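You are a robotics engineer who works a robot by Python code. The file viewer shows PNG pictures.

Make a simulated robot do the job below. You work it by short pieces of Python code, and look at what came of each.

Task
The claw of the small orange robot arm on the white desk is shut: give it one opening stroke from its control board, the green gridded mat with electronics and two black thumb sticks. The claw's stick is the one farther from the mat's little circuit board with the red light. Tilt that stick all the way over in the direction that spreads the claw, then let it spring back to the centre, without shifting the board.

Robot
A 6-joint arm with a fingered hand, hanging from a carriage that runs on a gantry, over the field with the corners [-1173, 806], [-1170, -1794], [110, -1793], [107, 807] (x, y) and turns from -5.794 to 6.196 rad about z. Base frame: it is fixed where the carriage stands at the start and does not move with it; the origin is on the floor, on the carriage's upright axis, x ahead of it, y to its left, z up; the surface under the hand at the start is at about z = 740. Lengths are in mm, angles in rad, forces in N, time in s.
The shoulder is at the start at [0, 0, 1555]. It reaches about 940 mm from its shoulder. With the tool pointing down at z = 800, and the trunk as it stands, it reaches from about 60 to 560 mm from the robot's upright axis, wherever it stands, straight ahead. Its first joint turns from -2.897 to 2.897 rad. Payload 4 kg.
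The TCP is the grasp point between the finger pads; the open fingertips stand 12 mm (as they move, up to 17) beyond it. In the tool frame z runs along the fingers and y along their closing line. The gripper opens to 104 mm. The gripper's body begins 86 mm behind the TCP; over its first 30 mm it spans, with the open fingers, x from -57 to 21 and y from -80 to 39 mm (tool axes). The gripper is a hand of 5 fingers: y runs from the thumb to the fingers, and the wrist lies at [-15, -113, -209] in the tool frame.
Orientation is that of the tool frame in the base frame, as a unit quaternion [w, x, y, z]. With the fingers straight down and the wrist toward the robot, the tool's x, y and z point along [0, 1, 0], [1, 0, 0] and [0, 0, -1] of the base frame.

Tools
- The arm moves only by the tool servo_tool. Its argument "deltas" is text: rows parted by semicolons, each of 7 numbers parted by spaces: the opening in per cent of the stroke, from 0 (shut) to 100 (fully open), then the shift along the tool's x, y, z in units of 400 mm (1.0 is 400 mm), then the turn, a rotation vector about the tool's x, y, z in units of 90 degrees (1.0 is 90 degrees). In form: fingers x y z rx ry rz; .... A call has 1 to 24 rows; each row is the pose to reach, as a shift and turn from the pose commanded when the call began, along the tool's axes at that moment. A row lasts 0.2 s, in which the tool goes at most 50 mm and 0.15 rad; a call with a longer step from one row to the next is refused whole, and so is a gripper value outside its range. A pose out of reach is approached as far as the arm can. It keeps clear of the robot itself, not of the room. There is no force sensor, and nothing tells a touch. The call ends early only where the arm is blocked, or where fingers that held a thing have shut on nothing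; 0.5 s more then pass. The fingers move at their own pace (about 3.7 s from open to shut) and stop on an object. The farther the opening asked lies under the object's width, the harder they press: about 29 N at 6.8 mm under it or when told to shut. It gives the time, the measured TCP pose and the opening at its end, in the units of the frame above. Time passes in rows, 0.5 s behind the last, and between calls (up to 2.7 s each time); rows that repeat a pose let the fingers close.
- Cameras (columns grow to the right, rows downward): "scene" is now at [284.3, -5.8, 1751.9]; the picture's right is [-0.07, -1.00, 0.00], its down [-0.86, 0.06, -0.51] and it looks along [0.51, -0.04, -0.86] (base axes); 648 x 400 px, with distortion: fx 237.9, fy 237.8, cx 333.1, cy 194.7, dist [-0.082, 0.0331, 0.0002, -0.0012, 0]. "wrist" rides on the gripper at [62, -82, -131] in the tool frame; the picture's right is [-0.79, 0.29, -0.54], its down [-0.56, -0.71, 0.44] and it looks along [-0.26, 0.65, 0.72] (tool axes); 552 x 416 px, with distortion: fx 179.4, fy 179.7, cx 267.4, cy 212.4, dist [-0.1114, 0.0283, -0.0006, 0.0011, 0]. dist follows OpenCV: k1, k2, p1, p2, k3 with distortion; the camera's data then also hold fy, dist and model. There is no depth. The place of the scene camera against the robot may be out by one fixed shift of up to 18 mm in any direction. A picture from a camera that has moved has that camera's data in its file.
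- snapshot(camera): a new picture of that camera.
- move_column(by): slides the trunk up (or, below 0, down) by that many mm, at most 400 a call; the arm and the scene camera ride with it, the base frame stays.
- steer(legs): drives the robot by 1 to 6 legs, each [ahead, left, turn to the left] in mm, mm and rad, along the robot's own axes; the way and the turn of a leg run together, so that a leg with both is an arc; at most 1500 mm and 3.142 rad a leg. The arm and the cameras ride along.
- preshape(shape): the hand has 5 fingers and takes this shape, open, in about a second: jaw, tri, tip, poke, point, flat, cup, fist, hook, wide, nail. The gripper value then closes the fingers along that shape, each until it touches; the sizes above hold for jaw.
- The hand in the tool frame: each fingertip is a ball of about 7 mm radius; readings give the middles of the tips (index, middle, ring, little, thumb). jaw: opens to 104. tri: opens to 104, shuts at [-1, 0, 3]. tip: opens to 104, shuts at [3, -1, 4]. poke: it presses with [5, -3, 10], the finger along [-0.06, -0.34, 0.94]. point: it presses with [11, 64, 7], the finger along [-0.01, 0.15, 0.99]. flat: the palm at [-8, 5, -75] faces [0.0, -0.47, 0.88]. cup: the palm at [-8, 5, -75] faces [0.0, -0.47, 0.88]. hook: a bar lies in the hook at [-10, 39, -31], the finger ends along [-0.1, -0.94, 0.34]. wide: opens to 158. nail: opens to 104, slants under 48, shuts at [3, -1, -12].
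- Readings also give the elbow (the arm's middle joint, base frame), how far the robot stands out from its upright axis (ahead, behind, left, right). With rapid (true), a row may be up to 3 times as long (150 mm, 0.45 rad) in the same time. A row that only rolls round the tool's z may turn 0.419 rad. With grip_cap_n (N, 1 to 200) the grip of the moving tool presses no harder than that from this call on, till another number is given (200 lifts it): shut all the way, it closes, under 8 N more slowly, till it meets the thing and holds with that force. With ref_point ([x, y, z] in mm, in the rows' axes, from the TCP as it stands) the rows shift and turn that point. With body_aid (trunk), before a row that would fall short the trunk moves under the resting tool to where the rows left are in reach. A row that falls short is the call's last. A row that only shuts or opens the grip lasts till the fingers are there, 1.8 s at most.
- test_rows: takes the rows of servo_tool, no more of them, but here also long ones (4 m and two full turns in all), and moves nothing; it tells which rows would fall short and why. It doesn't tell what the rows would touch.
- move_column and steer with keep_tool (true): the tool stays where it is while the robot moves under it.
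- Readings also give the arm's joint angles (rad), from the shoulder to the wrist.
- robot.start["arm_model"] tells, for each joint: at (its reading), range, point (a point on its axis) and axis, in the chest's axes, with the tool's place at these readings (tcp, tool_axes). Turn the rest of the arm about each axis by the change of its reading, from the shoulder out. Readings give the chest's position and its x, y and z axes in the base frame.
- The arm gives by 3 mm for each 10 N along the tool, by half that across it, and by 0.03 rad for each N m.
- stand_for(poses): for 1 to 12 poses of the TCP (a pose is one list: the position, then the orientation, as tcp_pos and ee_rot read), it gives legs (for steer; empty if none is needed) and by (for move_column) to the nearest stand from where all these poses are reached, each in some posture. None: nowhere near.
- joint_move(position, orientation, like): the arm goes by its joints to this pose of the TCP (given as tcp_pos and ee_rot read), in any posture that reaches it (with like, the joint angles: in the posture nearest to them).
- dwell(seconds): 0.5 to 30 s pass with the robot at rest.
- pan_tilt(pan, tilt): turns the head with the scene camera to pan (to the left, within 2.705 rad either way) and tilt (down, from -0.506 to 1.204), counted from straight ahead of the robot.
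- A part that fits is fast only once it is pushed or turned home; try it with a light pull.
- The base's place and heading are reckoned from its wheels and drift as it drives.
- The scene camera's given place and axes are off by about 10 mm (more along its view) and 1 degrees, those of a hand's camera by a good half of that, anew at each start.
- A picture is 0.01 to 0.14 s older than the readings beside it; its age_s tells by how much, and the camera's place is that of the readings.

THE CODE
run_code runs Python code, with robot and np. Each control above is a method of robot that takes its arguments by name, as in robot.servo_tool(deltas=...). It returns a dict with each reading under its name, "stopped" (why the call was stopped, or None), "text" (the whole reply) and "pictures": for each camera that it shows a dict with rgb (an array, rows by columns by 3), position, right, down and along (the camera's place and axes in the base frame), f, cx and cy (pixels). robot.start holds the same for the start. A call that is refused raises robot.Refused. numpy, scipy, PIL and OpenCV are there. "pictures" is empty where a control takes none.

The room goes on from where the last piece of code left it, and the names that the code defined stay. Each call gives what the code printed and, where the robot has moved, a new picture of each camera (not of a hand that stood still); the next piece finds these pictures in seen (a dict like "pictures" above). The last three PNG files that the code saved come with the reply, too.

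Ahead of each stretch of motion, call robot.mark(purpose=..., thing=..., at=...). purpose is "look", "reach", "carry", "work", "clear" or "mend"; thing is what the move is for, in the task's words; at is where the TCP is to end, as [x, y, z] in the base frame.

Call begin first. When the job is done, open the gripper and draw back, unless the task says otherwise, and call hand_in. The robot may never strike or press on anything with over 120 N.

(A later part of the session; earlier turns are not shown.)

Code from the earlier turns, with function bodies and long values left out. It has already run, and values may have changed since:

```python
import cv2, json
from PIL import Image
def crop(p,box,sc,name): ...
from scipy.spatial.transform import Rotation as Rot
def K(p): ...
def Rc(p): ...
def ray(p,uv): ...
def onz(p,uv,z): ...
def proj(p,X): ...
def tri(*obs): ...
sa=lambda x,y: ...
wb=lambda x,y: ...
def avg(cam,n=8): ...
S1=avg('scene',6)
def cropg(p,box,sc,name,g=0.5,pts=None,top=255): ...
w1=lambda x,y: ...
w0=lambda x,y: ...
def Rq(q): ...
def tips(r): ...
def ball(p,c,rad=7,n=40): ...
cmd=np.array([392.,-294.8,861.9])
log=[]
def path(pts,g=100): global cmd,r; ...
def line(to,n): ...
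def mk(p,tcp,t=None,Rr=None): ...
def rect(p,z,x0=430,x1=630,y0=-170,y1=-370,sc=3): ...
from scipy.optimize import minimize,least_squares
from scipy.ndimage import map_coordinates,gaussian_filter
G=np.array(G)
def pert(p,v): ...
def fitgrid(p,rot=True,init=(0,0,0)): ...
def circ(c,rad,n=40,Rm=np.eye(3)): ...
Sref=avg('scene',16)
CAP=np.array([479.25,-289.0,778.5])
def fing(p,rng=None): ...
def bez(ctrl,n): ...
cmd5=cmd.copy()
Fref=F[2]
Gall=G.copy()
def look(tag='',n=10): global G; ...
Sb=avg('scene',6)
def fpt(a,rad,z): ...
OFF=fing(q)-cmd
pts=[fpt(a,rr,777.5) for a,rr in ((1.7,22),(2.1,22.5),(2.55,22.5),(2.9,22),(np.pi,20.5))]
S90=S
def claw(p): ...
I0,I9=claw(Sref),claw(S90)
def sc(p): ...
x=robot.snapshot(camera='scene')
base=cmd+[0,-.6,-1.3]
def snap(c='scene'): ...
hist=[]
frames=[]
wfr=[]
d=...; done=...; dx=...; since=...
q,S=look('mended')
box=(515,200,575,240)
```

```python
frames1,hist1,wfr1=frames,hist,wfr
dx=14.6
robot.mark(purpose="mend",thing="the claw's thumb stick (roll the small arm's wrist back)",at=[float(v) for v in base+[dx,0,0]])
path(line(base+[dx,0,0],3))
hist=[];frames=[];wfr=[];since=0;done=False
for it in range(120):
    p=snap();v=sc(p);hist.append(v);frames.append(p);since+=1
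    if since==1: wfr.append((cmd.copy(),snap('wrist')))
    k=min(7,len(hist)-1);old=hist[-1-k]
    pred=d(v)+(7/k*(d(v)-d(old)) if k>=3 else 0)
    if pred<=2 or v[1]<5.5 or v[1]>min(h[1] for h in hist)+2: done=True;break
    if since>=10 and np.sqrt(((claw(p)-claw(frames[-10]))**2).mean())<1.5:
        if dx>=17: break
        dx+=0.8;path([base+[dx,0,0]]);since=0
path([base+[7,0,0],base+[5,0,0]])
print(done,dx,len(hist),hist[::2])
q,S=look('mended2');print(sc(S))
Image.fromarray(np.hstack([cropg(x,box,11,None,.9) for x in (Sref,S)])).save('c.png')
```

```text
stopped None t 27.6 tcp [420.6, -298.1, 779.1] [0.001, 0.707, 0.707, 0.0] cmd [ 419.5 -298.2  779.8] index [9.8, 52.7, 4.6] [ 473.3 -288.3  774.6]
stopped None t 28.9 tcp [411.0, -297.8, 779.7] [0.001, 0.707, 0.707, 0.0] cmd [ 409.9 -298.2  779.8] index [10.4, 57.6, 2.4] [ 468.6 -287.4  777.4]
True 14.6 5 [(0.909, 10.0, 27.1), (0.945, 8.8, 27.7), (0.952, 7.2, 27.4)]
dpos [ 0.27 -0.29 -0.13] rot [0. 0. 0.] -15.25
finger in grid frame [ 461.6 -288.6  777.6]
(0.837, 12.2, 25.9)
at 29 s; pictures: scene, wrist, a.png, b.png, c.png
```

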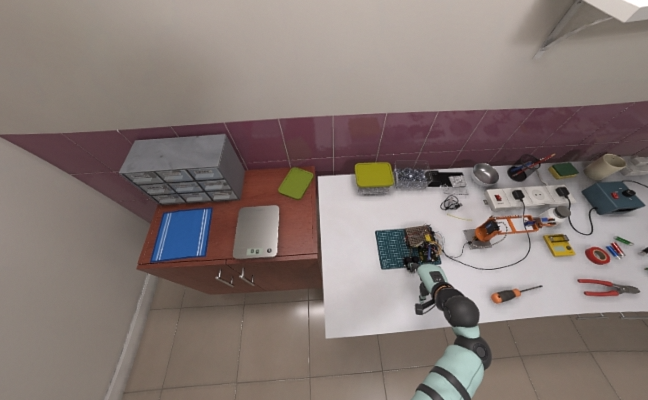

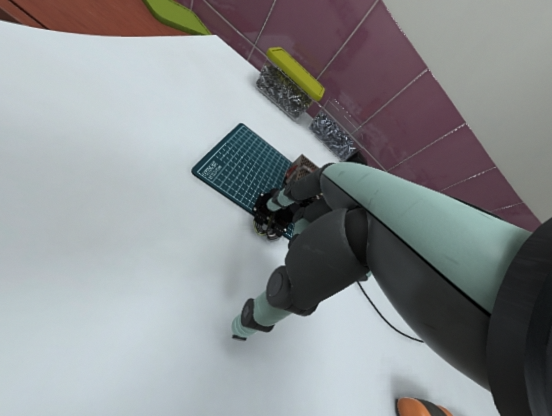

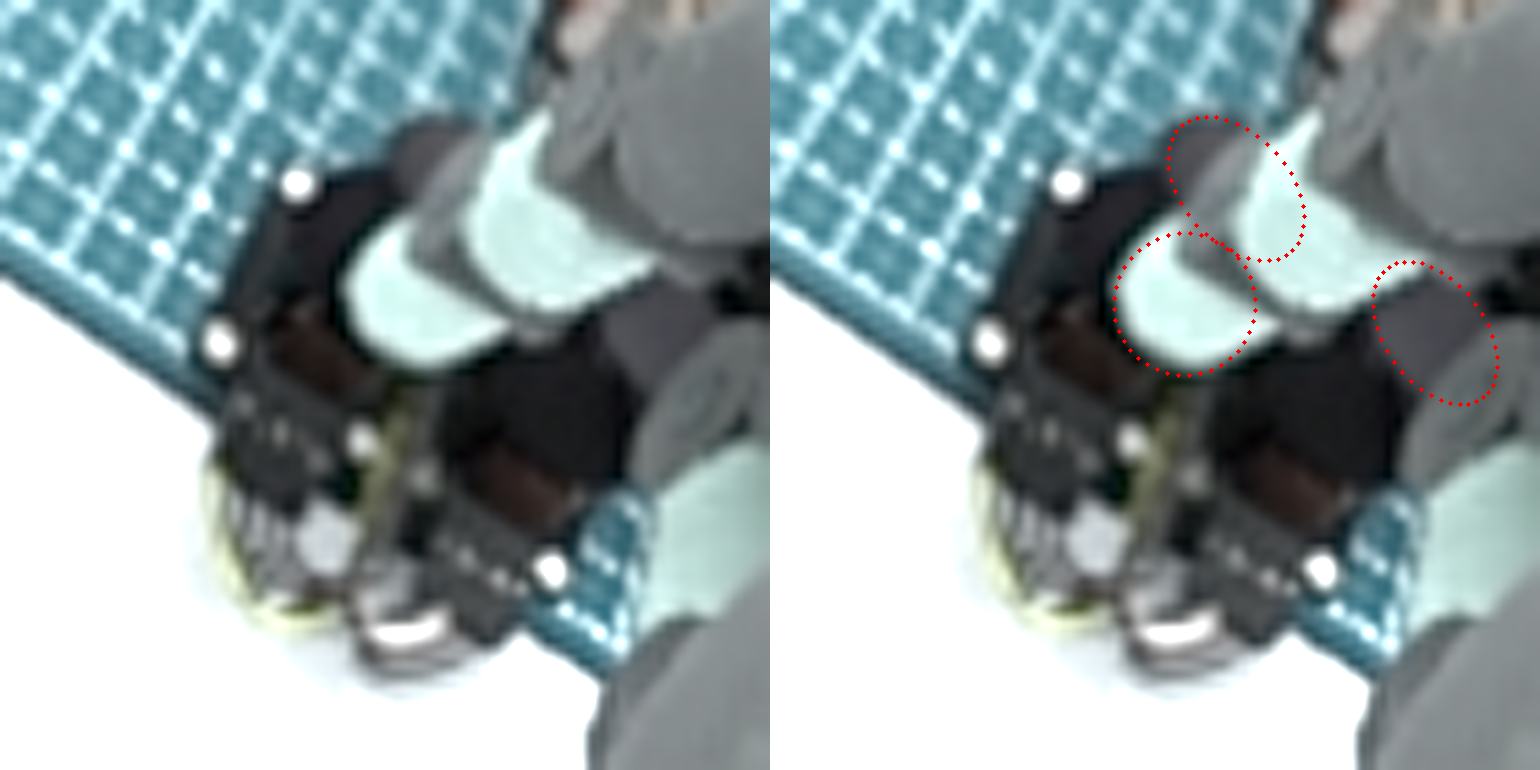

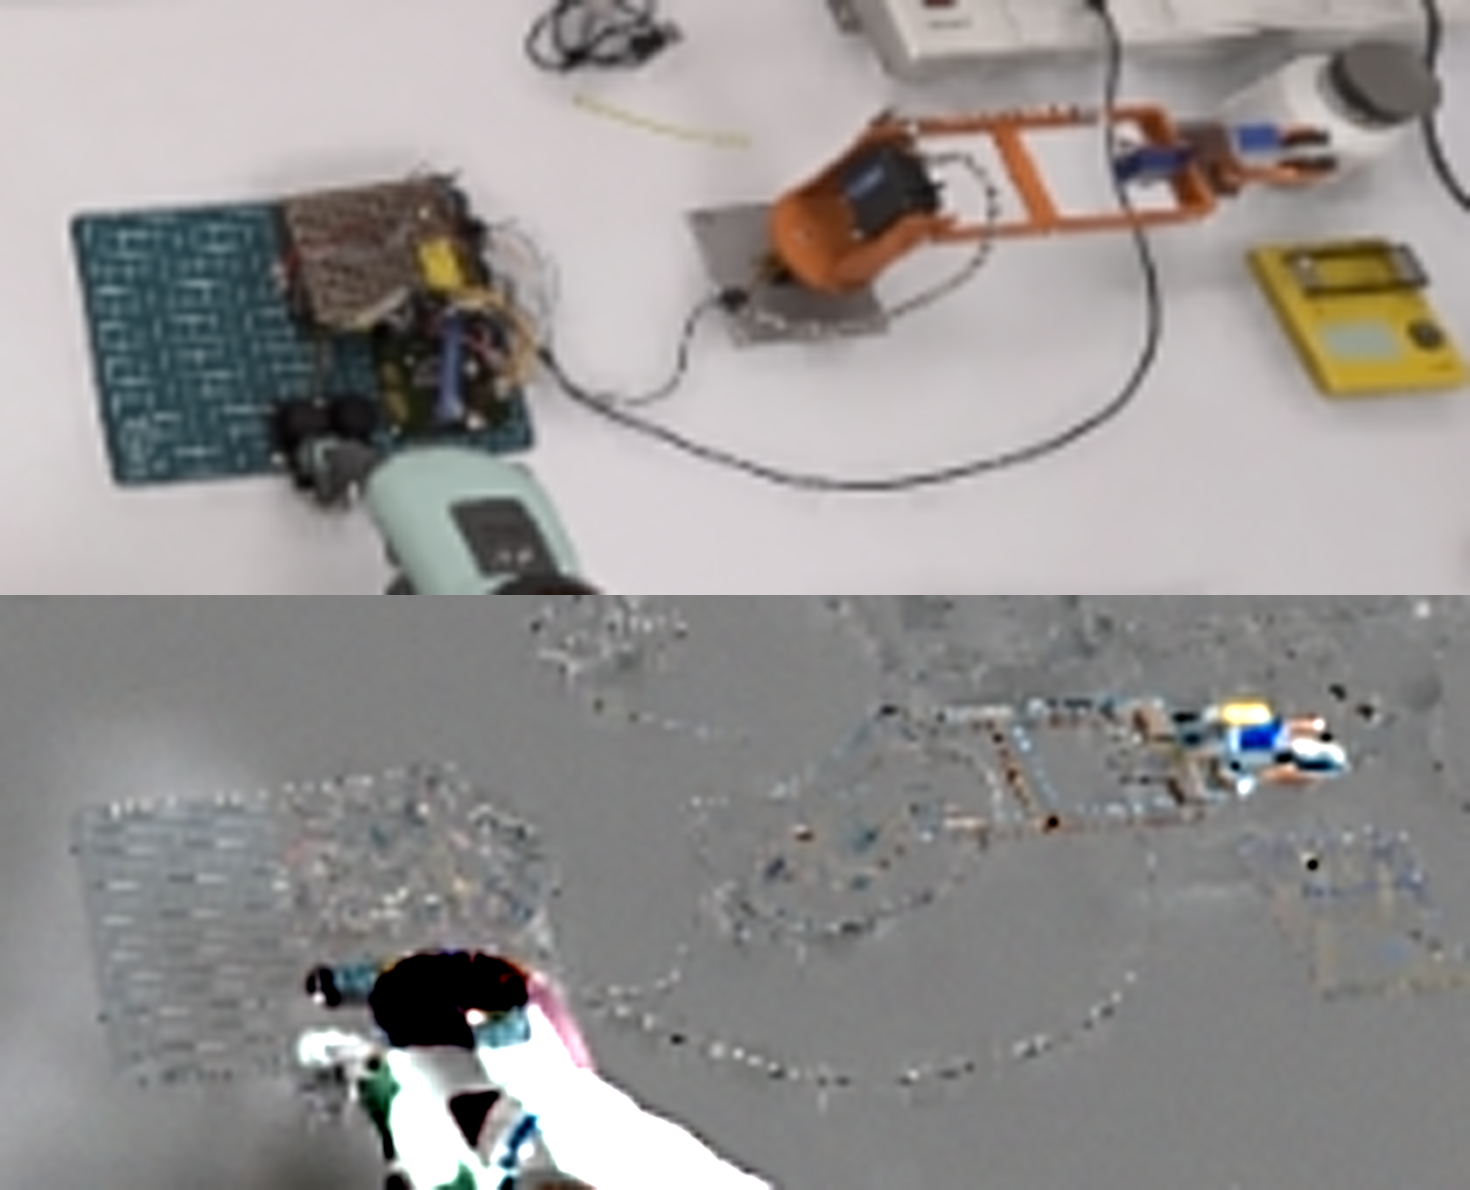

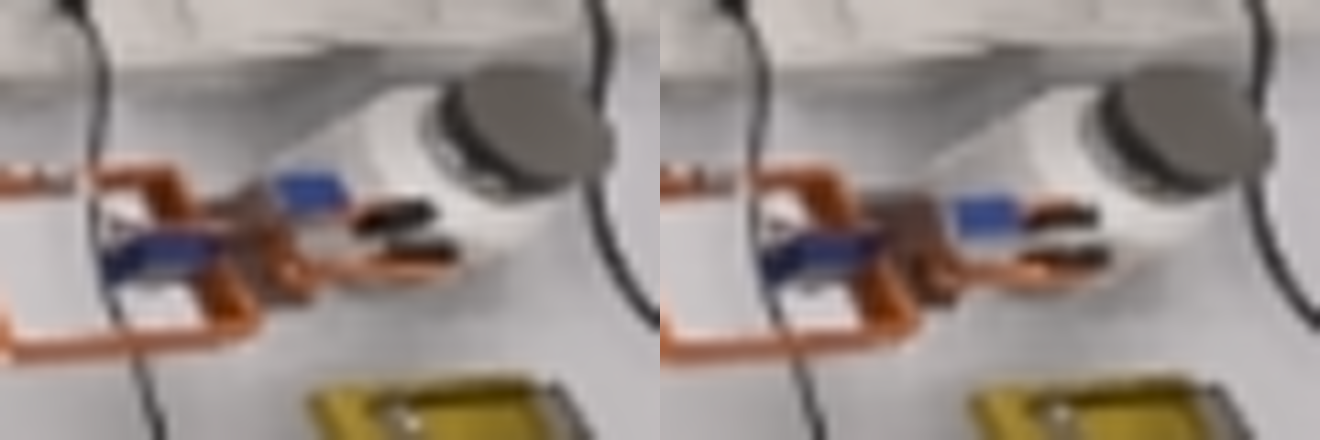

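```python
frames2,hist2,wfr2=frames,hist,wfr
TIPUV=(272.9,204.3)
OFF=fing(q)-cmd;print(OFF,fing(q))
pts=[fpt(a,rr,777.5) for a,rr in ((3.05,19),(2.7,21),(2.25,21.5),(1.85,21),(np.pi/2,19.5))]
robot.mark(purpose="reach",thing="the claw's thumb stick",at=[float(v) for v in pts[-1]])
path(pts)
q,S=look('left2');print(sc(S));Sm=S
```

```text
[52.58011072  9.58692793 -1.32159864] [ 462.43493479 -288.62641324  778.52524242]
stopped None t 30.2 tcp [428.4, -278.8, 780.4] [0.0, 0.707, 0.707, -0.001] cmd [ 426.7 -279.1  778.8] index [10.4, 57.6, 2.4] [ 486.  -268.4  777.9]
dpos [ 0.89 -0.13  0.03] rot [0. 0. 0.] -16.79
finger in grid frame [ 479.9 -269.3  777.7]
(0.829, 14.0, 26.6)
at 30 s; pictures: scene, wrist, a.png, b.png
```

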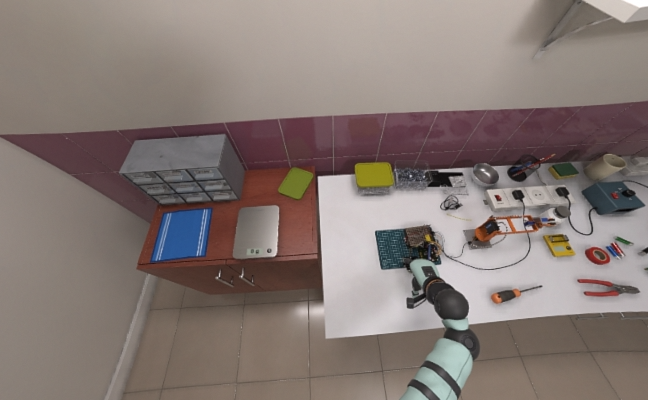

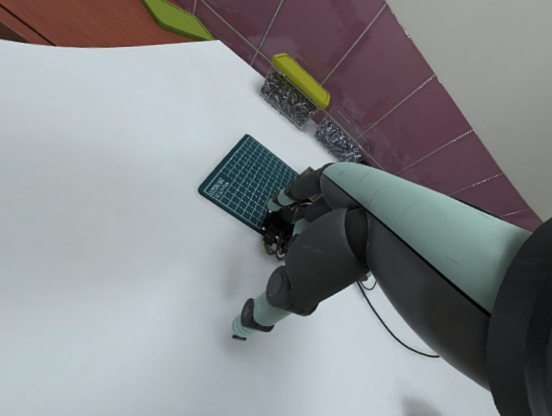

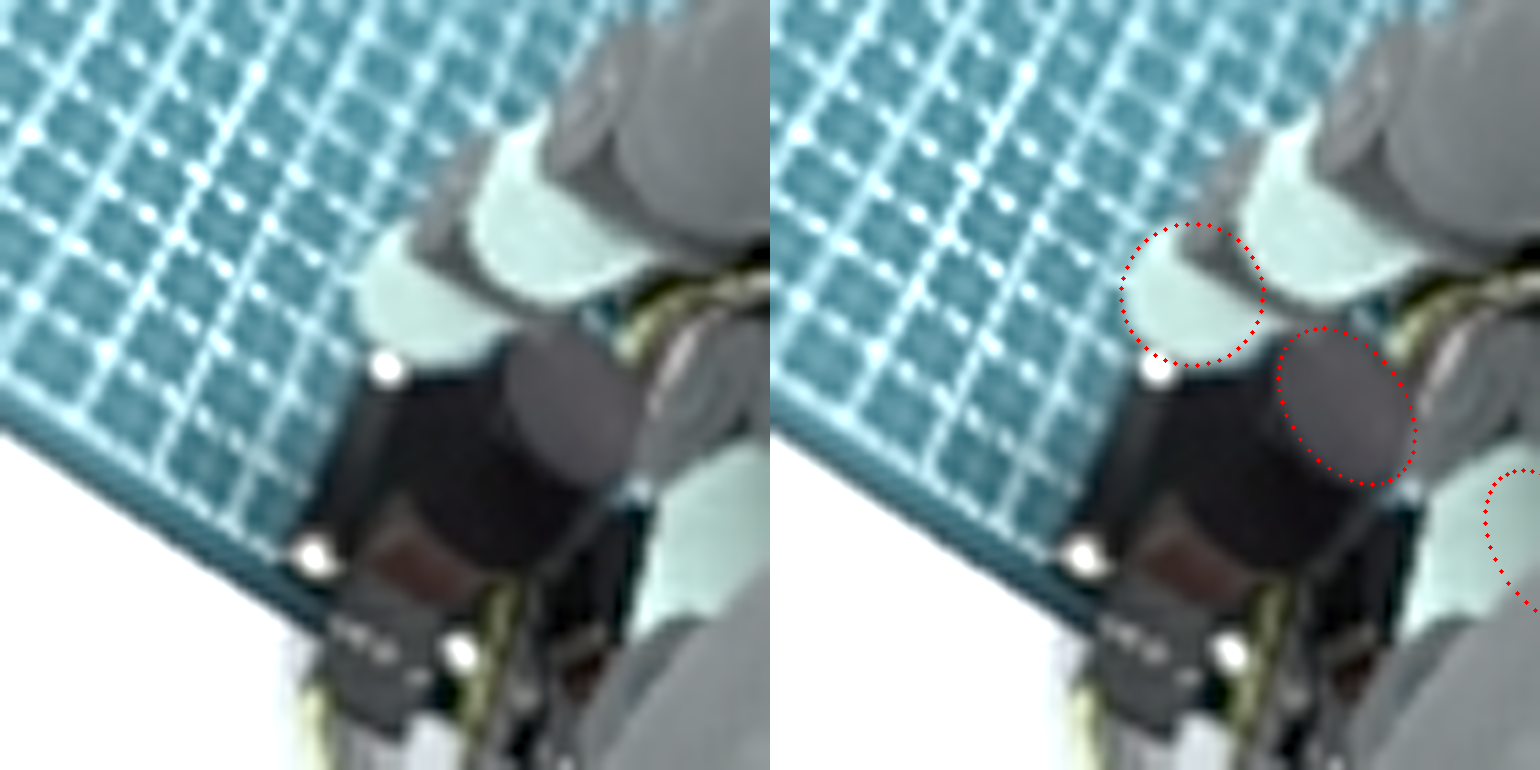

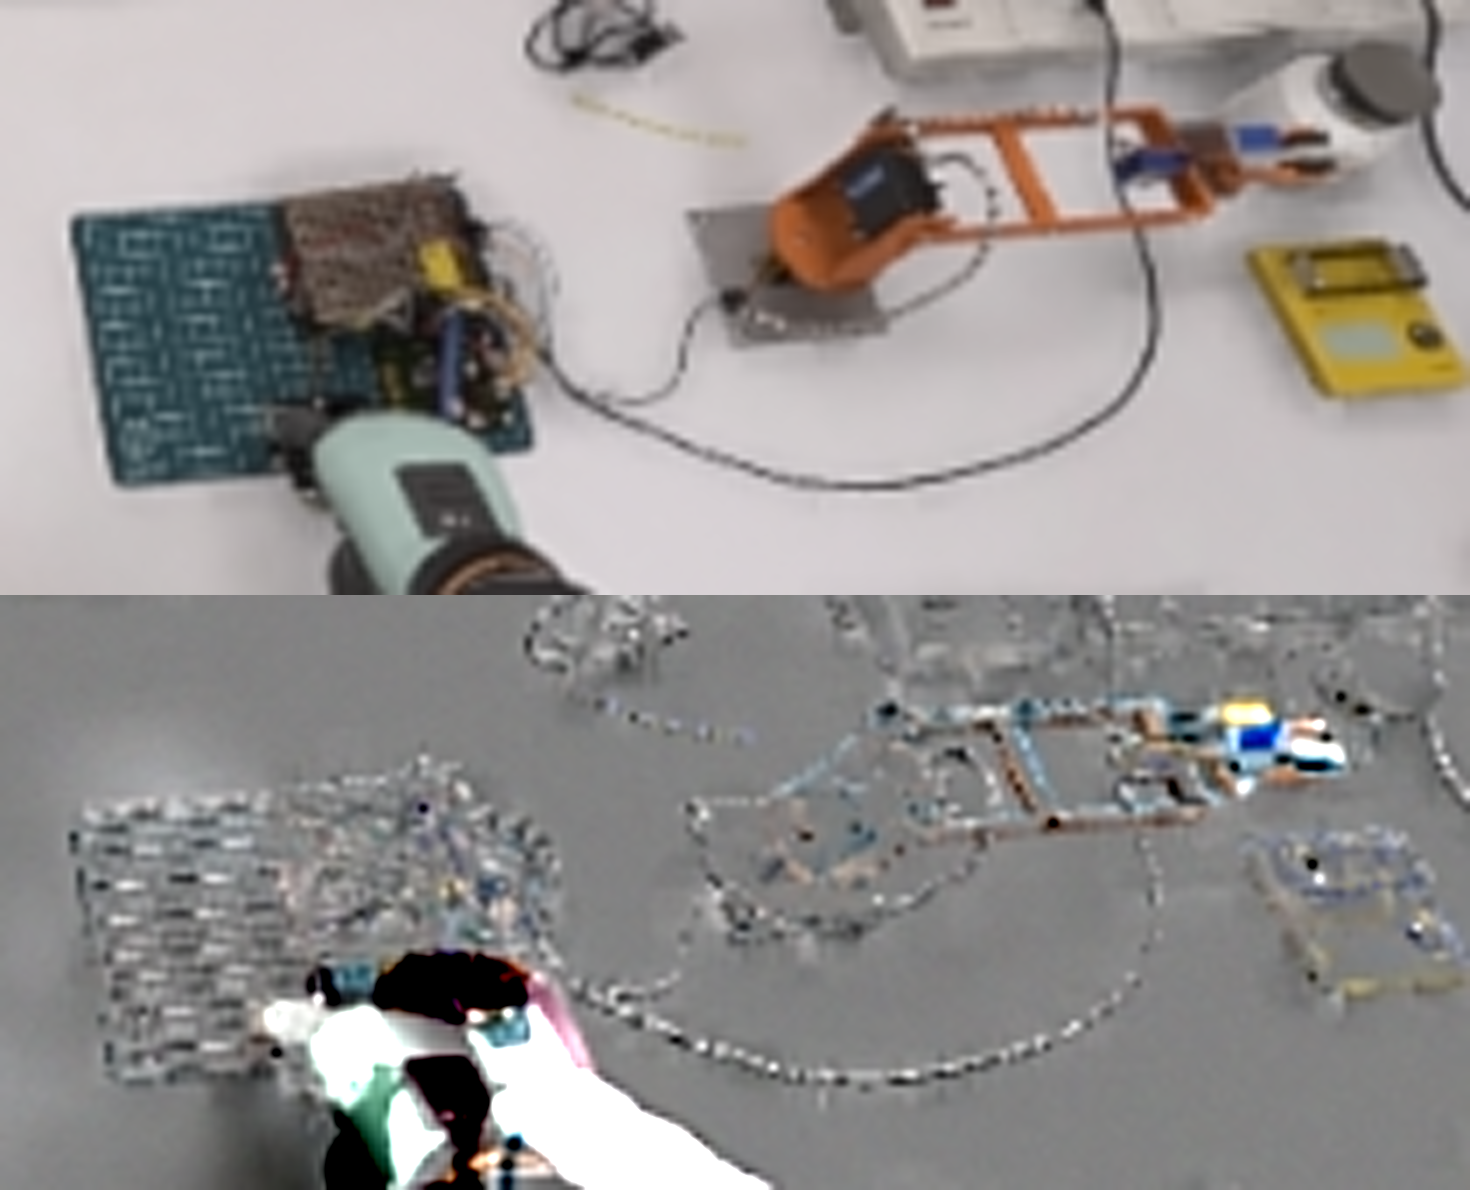

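```python
def reg(c,W):
    global G
    q=dict(Fref);q['rgb']=W['rgb'];q['position']=Fref['position']+c-cmd5
    uv=proj(q,Gall);G=Gall[(uv[:,0]<261)|(uv[:,1]<180)]
    return fitgrid(q,False)
ims=[]
for c,W in wfr1+wfr2:
    qq=reg(c,W);print(c.round(1),fing(qq).round(1))
    ims.append(cropg(qq,(255,180,290,220),11,None,.7,np.vstack([proj(qq,circ(CAP,9.0)),ball(qq,fing(qq),7.3)]),130))
ims.append(ims[-1]*0)
Image.fromarray(np.vstack([np.hstack(ims[:4]),np.hstack(ims[4:8])])).save('a.png')
```

```text
dpos [-0.01 -0.93  0.38] rot [0. 0. 0.] -15.14
[ 413.9 -298.2  779.8] [ 466.2 -289.3  779. ]
dpos [ 0.03 -0.03  0.43] rot [0. 0. 0.] -15.07
[ 414.9 -298.2  779.8] [ 467.2 -288.4  779.1]
dpos [-0.09 -0.01  0.29] rot [0. 0. 0.] -16.2
[ 415.9 -298.2  779.8] [ 468.1 -288.4  778.9]
dpos [-0.28 -0.18  0.51] rot [0. 0. 0.] -16.06
[ 416.9 -298.2  779.8] [ 468.9 -288.5  779.2]
dpos [-0.04 -0.23  0.49] rot [0. 0. 0.] -15.87
[ 417.9 -298.2  779.8] [ 470.1 -288.6  779.1]
dpos [-0.23 -0.19  0.39] rot [0. 0. 0.] -15.89
[ 418.9 -298.2  779.8] [ 470.9 -288.5  779. ]
dpos [ 0.04  0.01 -0.54] rot [0. 0. 0.] -16.6
[ 419.5 -298.2  779.8] [ 471.8 -288.3  778.1]
at 30 s; pictures: a.png
```

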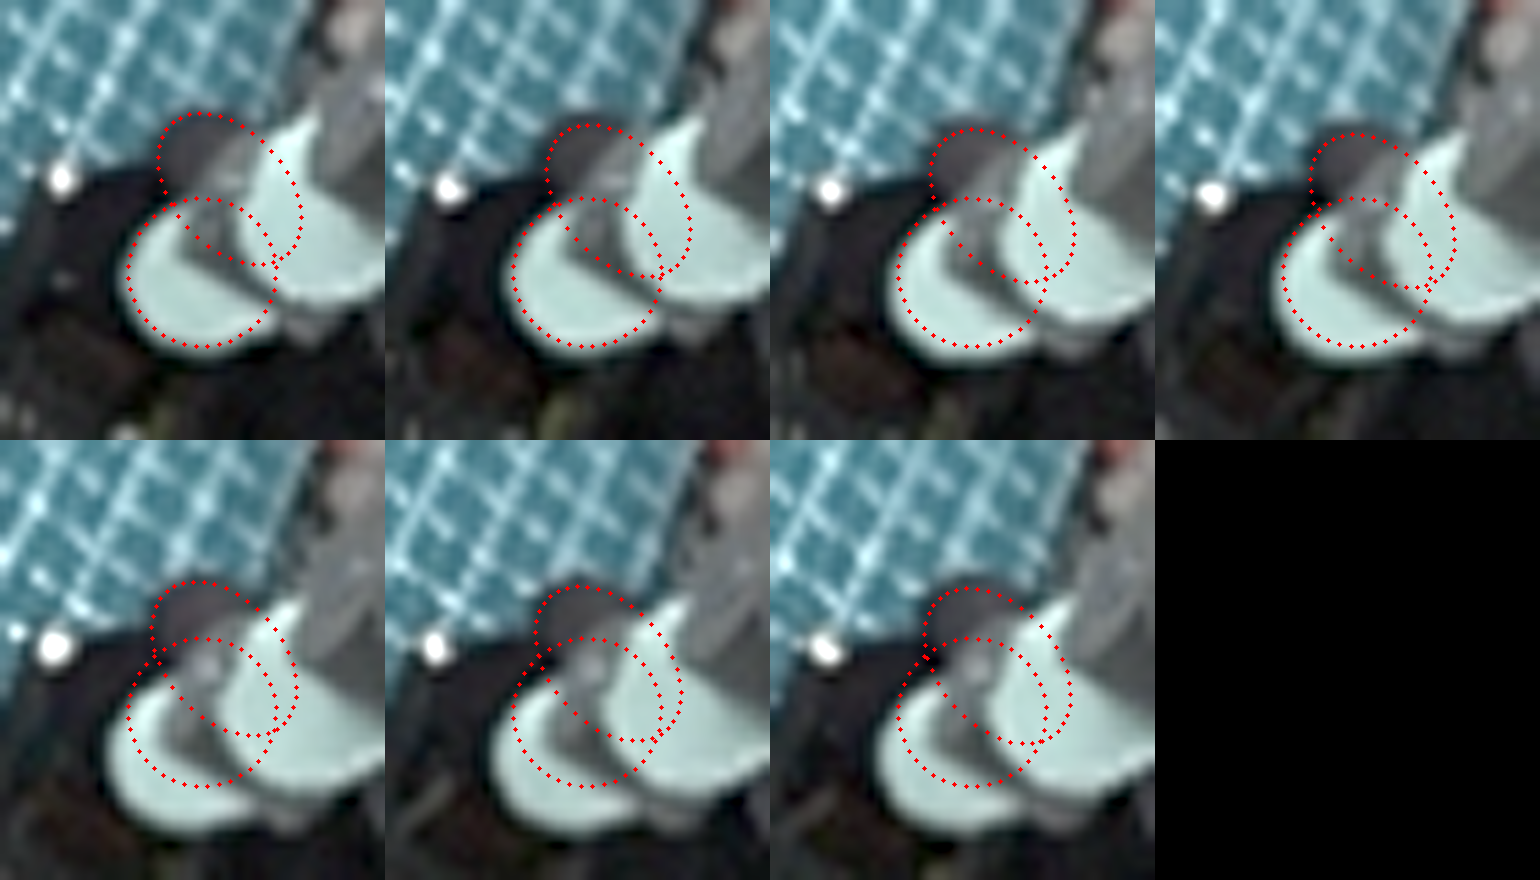

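```python
RNG=194.5
left0=cmd.copy()
robot.mark(purpose="work",thing="the claw's thumb stick",at=[float(v) for v in left0+[0,-7.8,-.5]])
path(line(left0+[0,-7.8,-.5],3))
q,S=look('right1',5);print(sc(S))
Image.fromarray(np.hstack([cropg(x,box,8,None,.9) for x in (Sm,S,snap())])).save('c.png')
```

```text
stopped None t 31.2 tcp [427.6, -287.5, 779.5] [0.001, 0.707, 0.707, 0.0] cmd [ 426.7 -286.9  778.3] index [10.4, 57.6, 2.4] [ 485.2 -277.1  777.2]
dpos [ 0.63 -0.07  0.37] rot [0. 0. 0.] -16.7
finger in grid frame [ 478.9 -276.8  778.2]
(0.853, 22.8, 32.7)
at 33 s; pictures: scene, wrist, a.png, b.png, c.png
```

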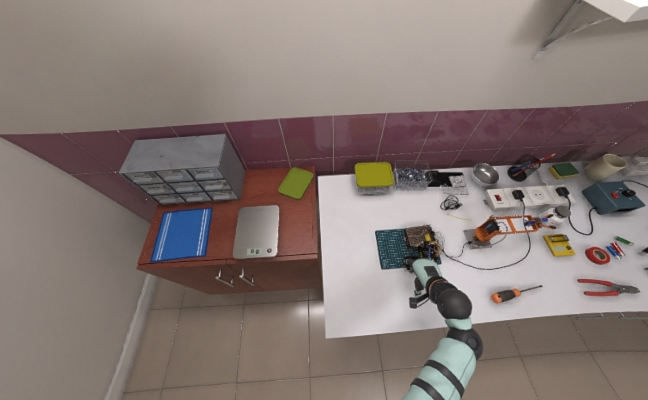

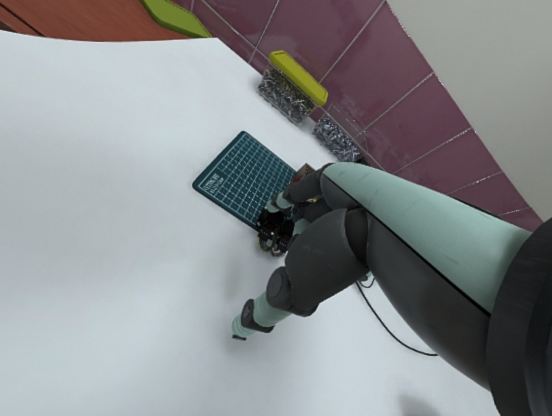

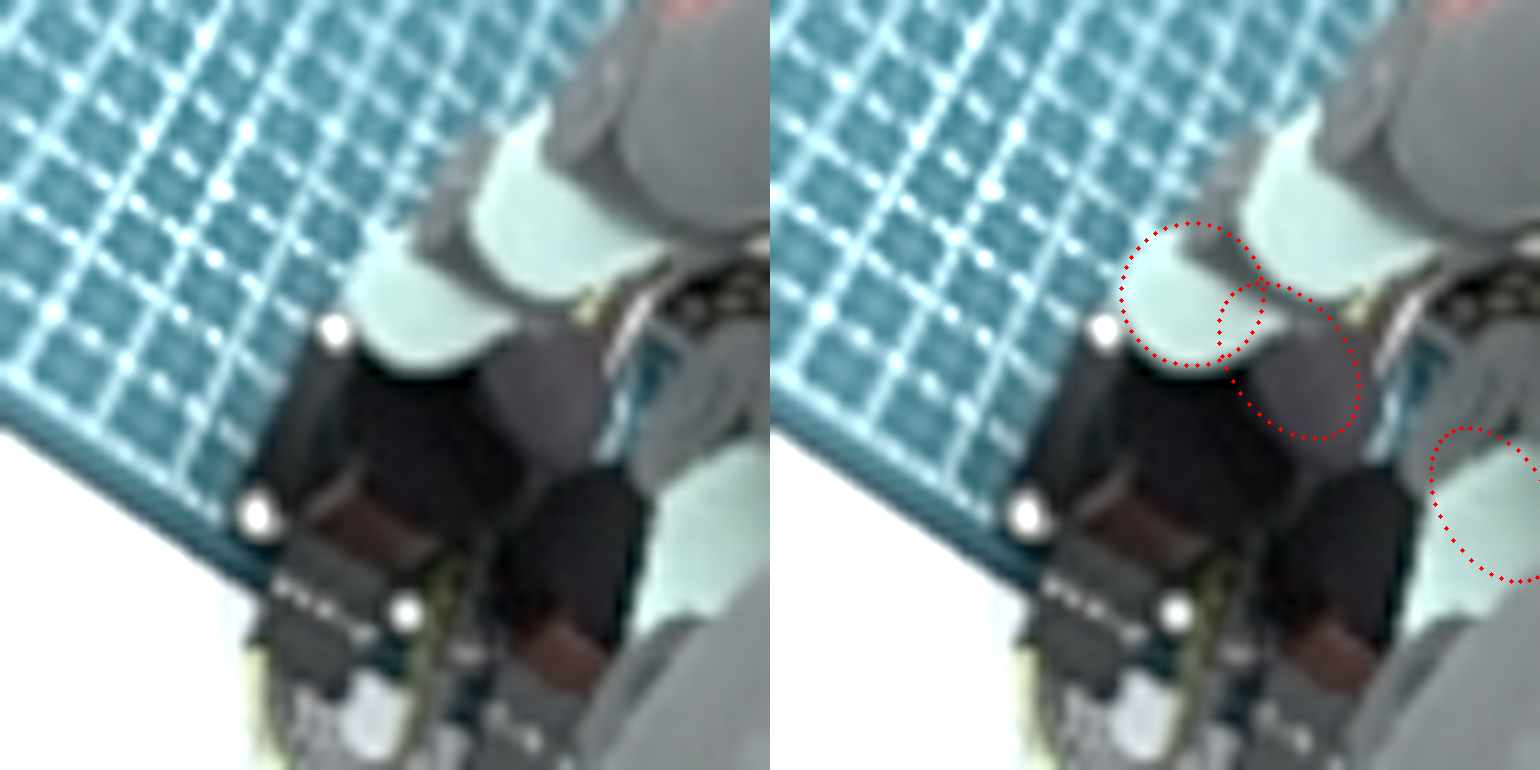

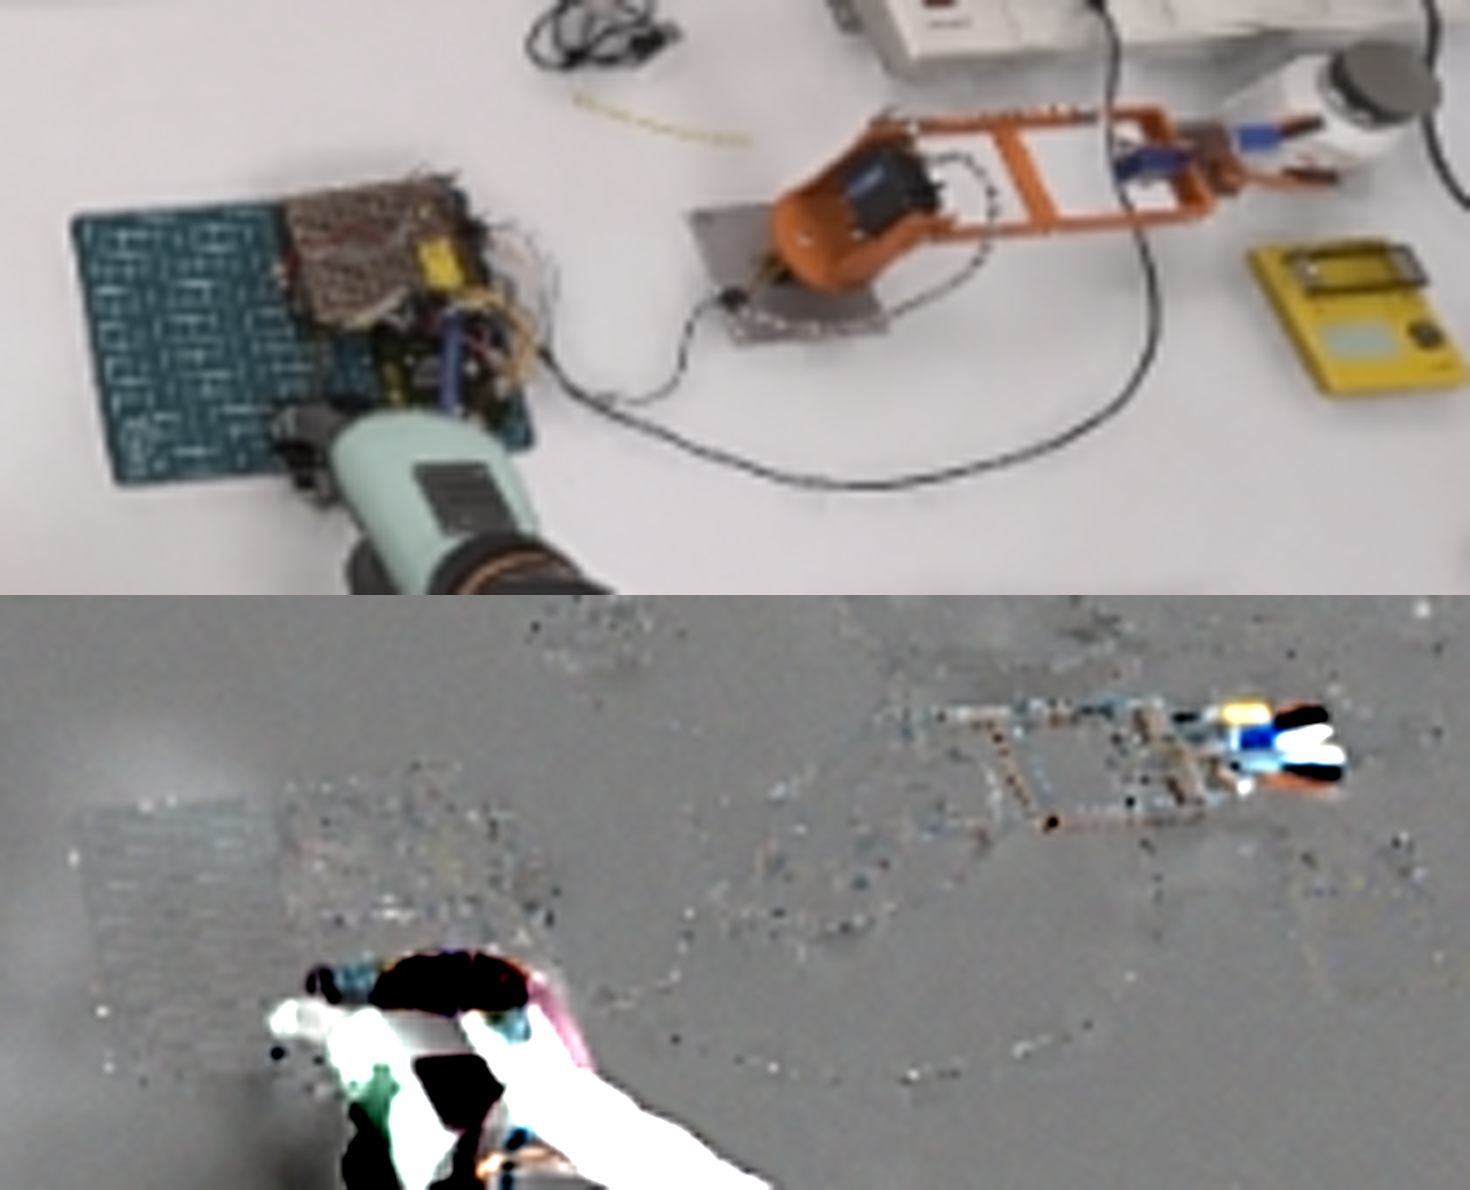

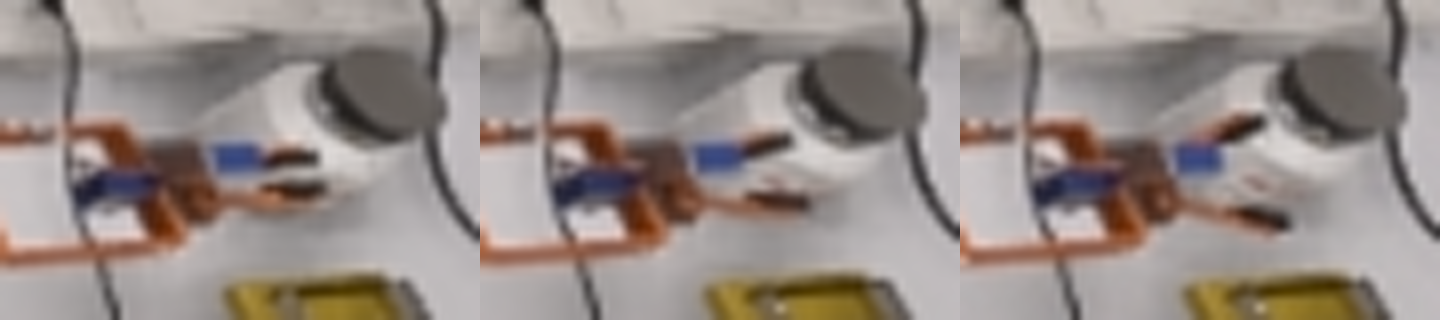

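```python
def shift(A,B,box):
    g=lambda p:cv2.GaussianBlur(np.asarray(p['rgb'],np.float32).mean(2),(0,0),1.2)
    a,b=g(A),g(B);ys,xs=np.mgrid[box[1]:box[3],box[0]:box[2]]
    f=lambda v:(map_coordinates(b,[ys+v[1],xs+v[0]],order=3)*(1+v[2])+v[3]-a[ys,xs]).ravel()
    return least_squares(f,[0,0,0,0],diff_step=None,x_scale=[1,1,.1,10],jac=lambda v:np.array([(f(v+e)-f(v-e))/(2*e.sum()) for e in np.diag([.05,.05,.01,1])]).T).x[:2]
def matshift(S):
    m=shift(Sref,S,(368,222,400,274));m2=shift(Sref,S,(398,220,436,238))
    bg=np.mean([shift(Sref,S,b) for b in ((350,158,430,198),(436,190,470,214))],0)
    return ((m-bg)*3.6).round(2),((m2-bg)*3.6).round(2)
for l in log: print(l['tag'],matshift(l['S']))
robot.mark(purpose="work",thing="the claw's thumb stick",at=[float(v) for v in left0+[0,-11.8,1.0]])
path([left0+[0,-10,.4],left0+[0,-11.8,1.0]])
q,S=look('right2',5);print(matshift(S))
Image.fromarray(np.hstack([cropg(x,box,8,None,.9) for x in (Sm,S,snap())])).save('c.png')
```

```text
behind (array([0.04, 0.21]), array([-0.02,  0.08]))
pull1 (array([0.16, 0.32]), array([0.25, 0.07]))
left (array([0.02, 0.58]), array([0.14, 0.09]))
near (array([0.1 , 0.55]), array([0.01, 0.1 ]))
mended (array([0.08, 0.49]), array([0.12, 0.18]))
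mended2 (array([0.23, 0.35]), array([0.22, 0.06]))
left2 (array([0.05, 0.47]), array([ 0.22, -0.16]))
right1 (array([0.14, 0.47]), array([0.17, 0.05]))
stopped None t 33.9 tcp [427.7, -289.9, 780.6] [0.001, 0.707, 0.707, 0.0] cmd [ 426.7 -290.9  779.8] index [11.2, 56.8, 4.3] [ 484.5 -278.7  776.4]
dpos [-0.15 -0.37  0.49] rot [0. 0. 0.] -16.82
finger in grid frame [ 478.1 -281.1  779.8]
(array([0.05, 0.47]), array([-0.05,  0.02]))
at 34 s; pictures: scene, wrist, a.png, b.png, c.png
```

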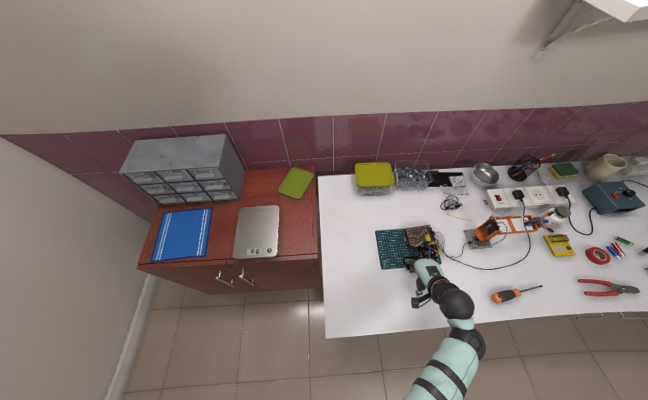

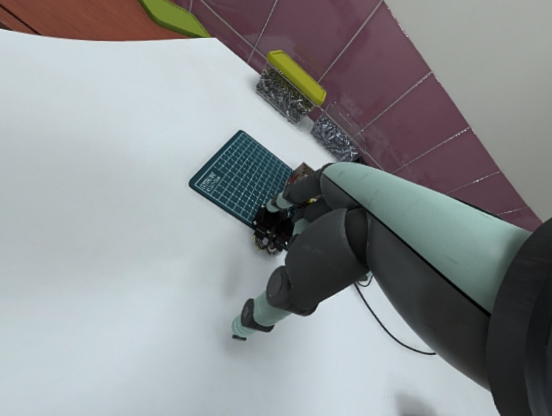

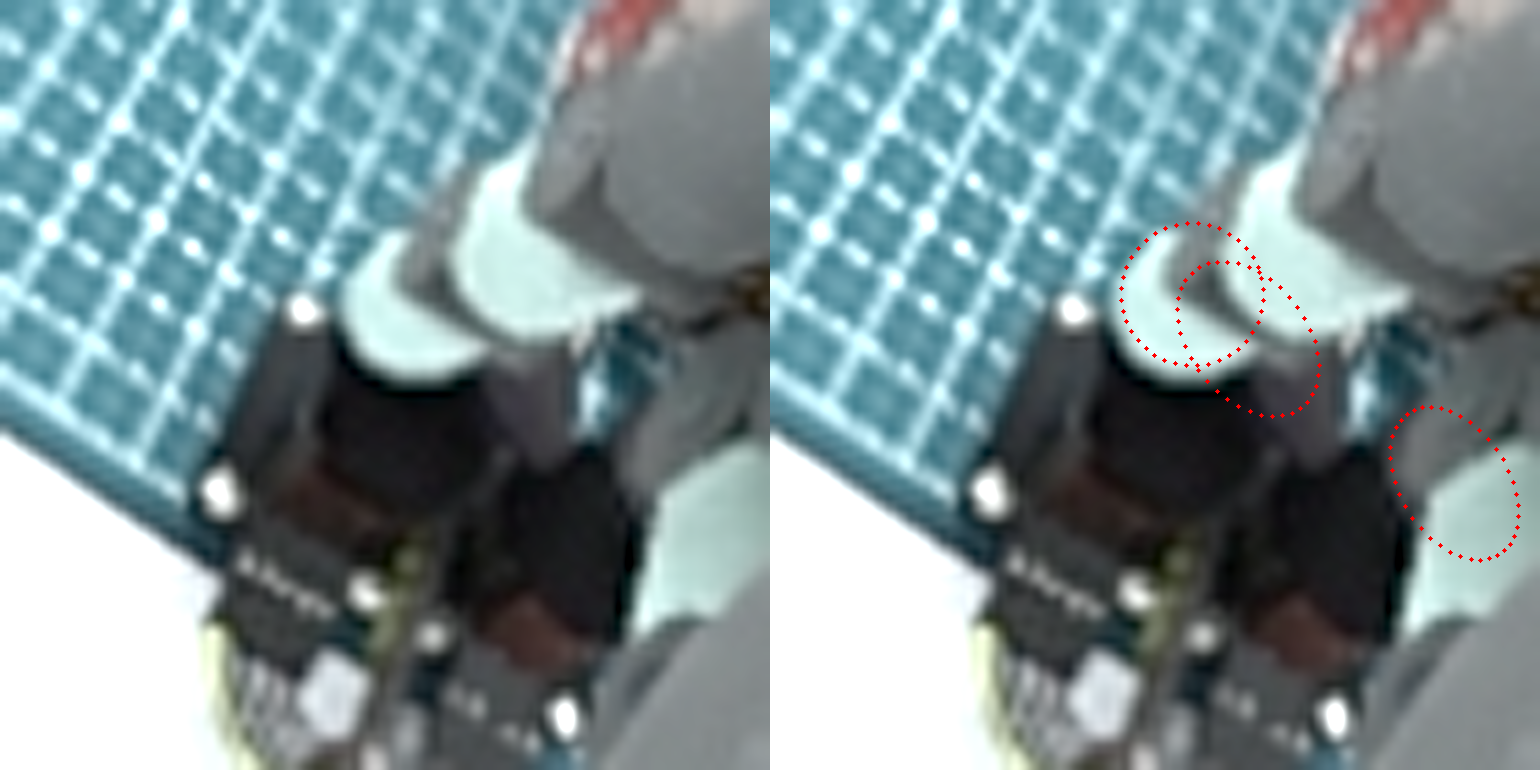

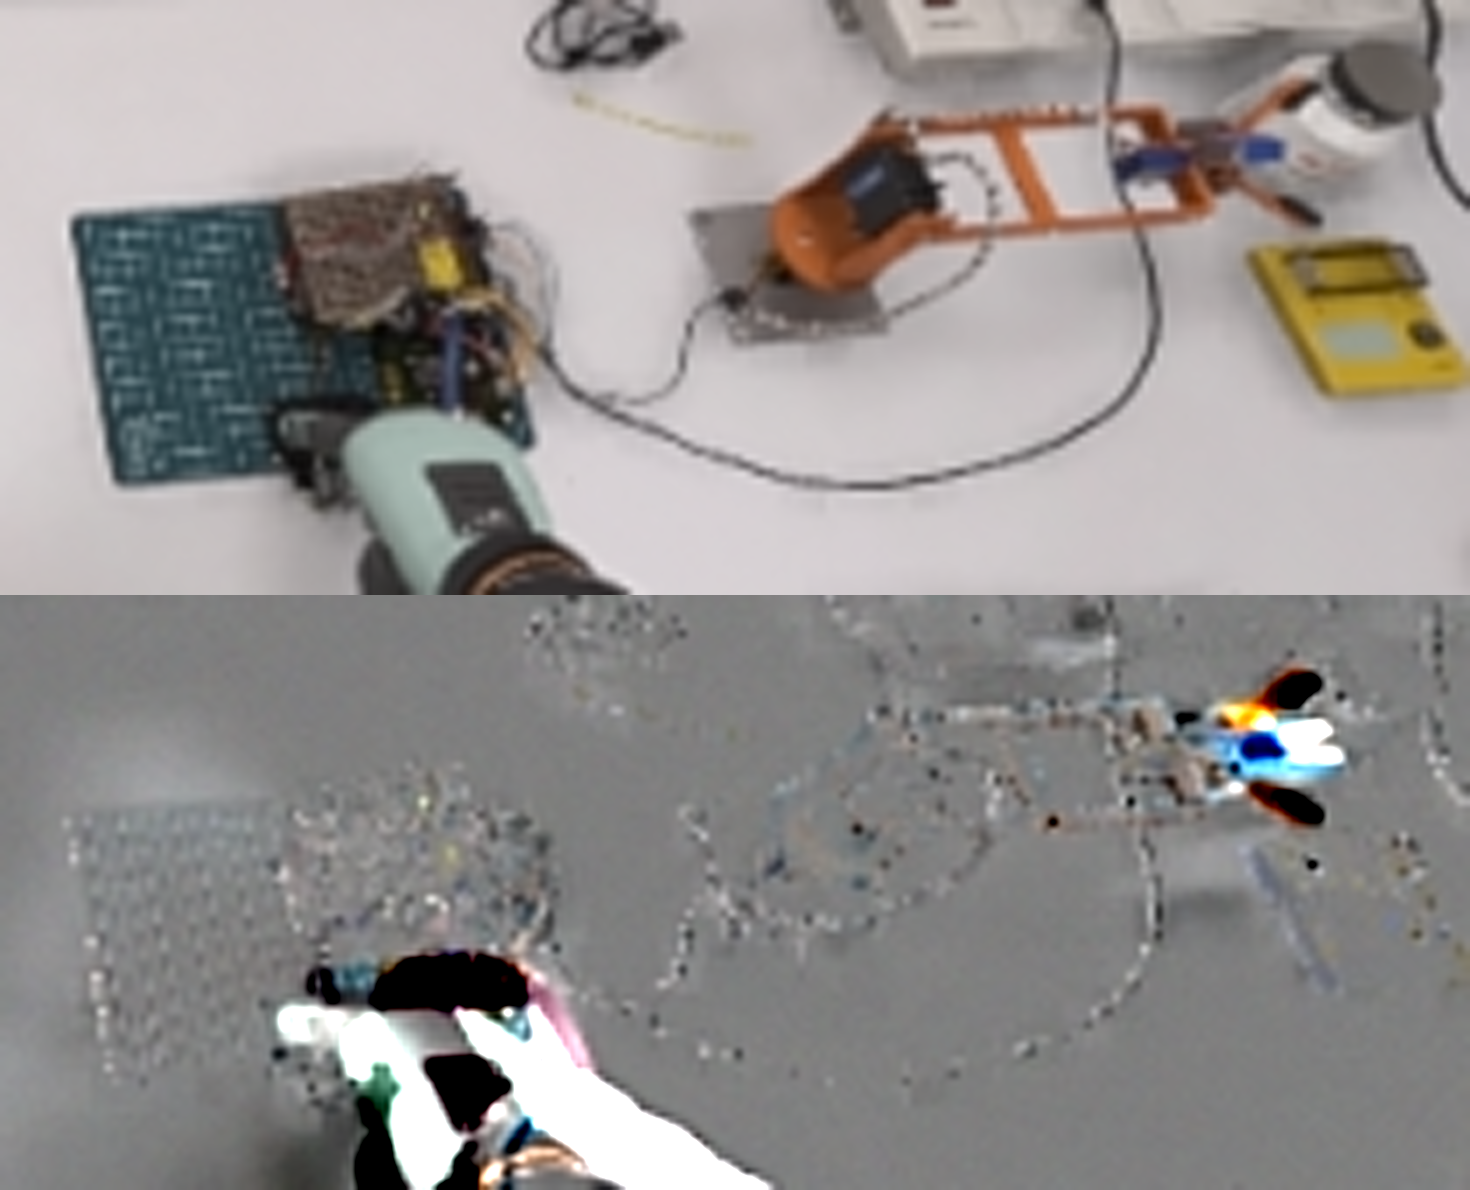

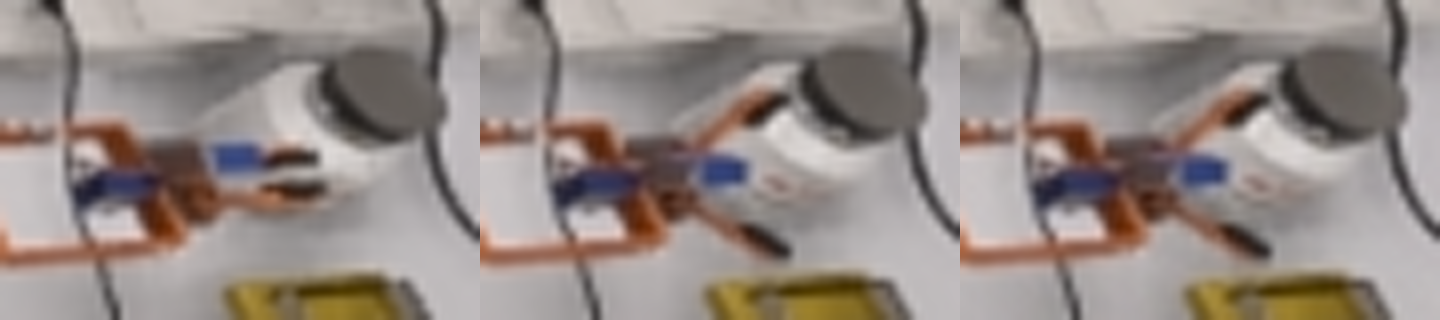

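```python
def capview(q,ang=None,L=20):
    c=proj(q,CAP+[0,-7,-1.5])[0];s_=14
    ys,xs=np.mgrid[0:30*s_,0:26*s_].astype(np.float32);xs=xs/s_+c[0]-15;ys=ys/s_+c[1]-14
    a=cv2.remap(np.asarray(q['rgb'],np.float32),xs.astype(np.float32),ys.astype(np.float32),cv2.INTER_CUBIC)
    a=(np.clip(a/80,0,1)**.75*255).astype(np.uint8).copy()
    for an,col in (ang or []):
        Rm=Rot.from_rotvec([np.radians(an),0,0]).as_matrix()
        for u,v in proj(q,circ(CAP-[0,0,L]+Rm@[0,0,L],9,30,Rm)): cv2.circle(a,(int((u-c[0]+15)*s_),int((v-c[1]+14)*s_)),1,col,-1)
    return a
def showcaps(ls):
    A=[(10,(0,255,0)),(20,(255,0,0)),(30,(255,255,0))]
    Image.fromarray(np.vstack([np.hstack([capview(l['W']) for l in ls]),np.hstack([capview(l['W'],A) for l in ls])])).save('a.png')
robot.mark(purpose="work",thing="the claw's thumb stick",at=[float(v) for v in left0+[0,-13.8,1.5]])
path([left0+[0,-13.8,1.5]])
q,S=look('right3',6);print(matshift(S))
showcaps(log[-4:])
Image.fromarray(np.hstack([cropg(x,box,8,None,.9) for x in (Sm,log[-2]['S'],snap())])).save('c.png')
```

```text
stopped None t 34.4 tcp [427.3, -292.2, 781.4] [0.001, 0.707, 0.708, 0.0] cmd [ 426.7 -292.9  780.3] index [11.2, 56.8, 4.3] [ 484.1 -280.9  777.2]
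dpos [-0.33 -0.09  0.2 ] rot [0. 0. 0.] -16.73
finger in grid frame [ 478.  -282.8  780. ]
(array([0.17, 0.36]), array([0.24, 0.07]))
at 34 s; pictures: scene, wrist, b.png, a.png, c.png
```

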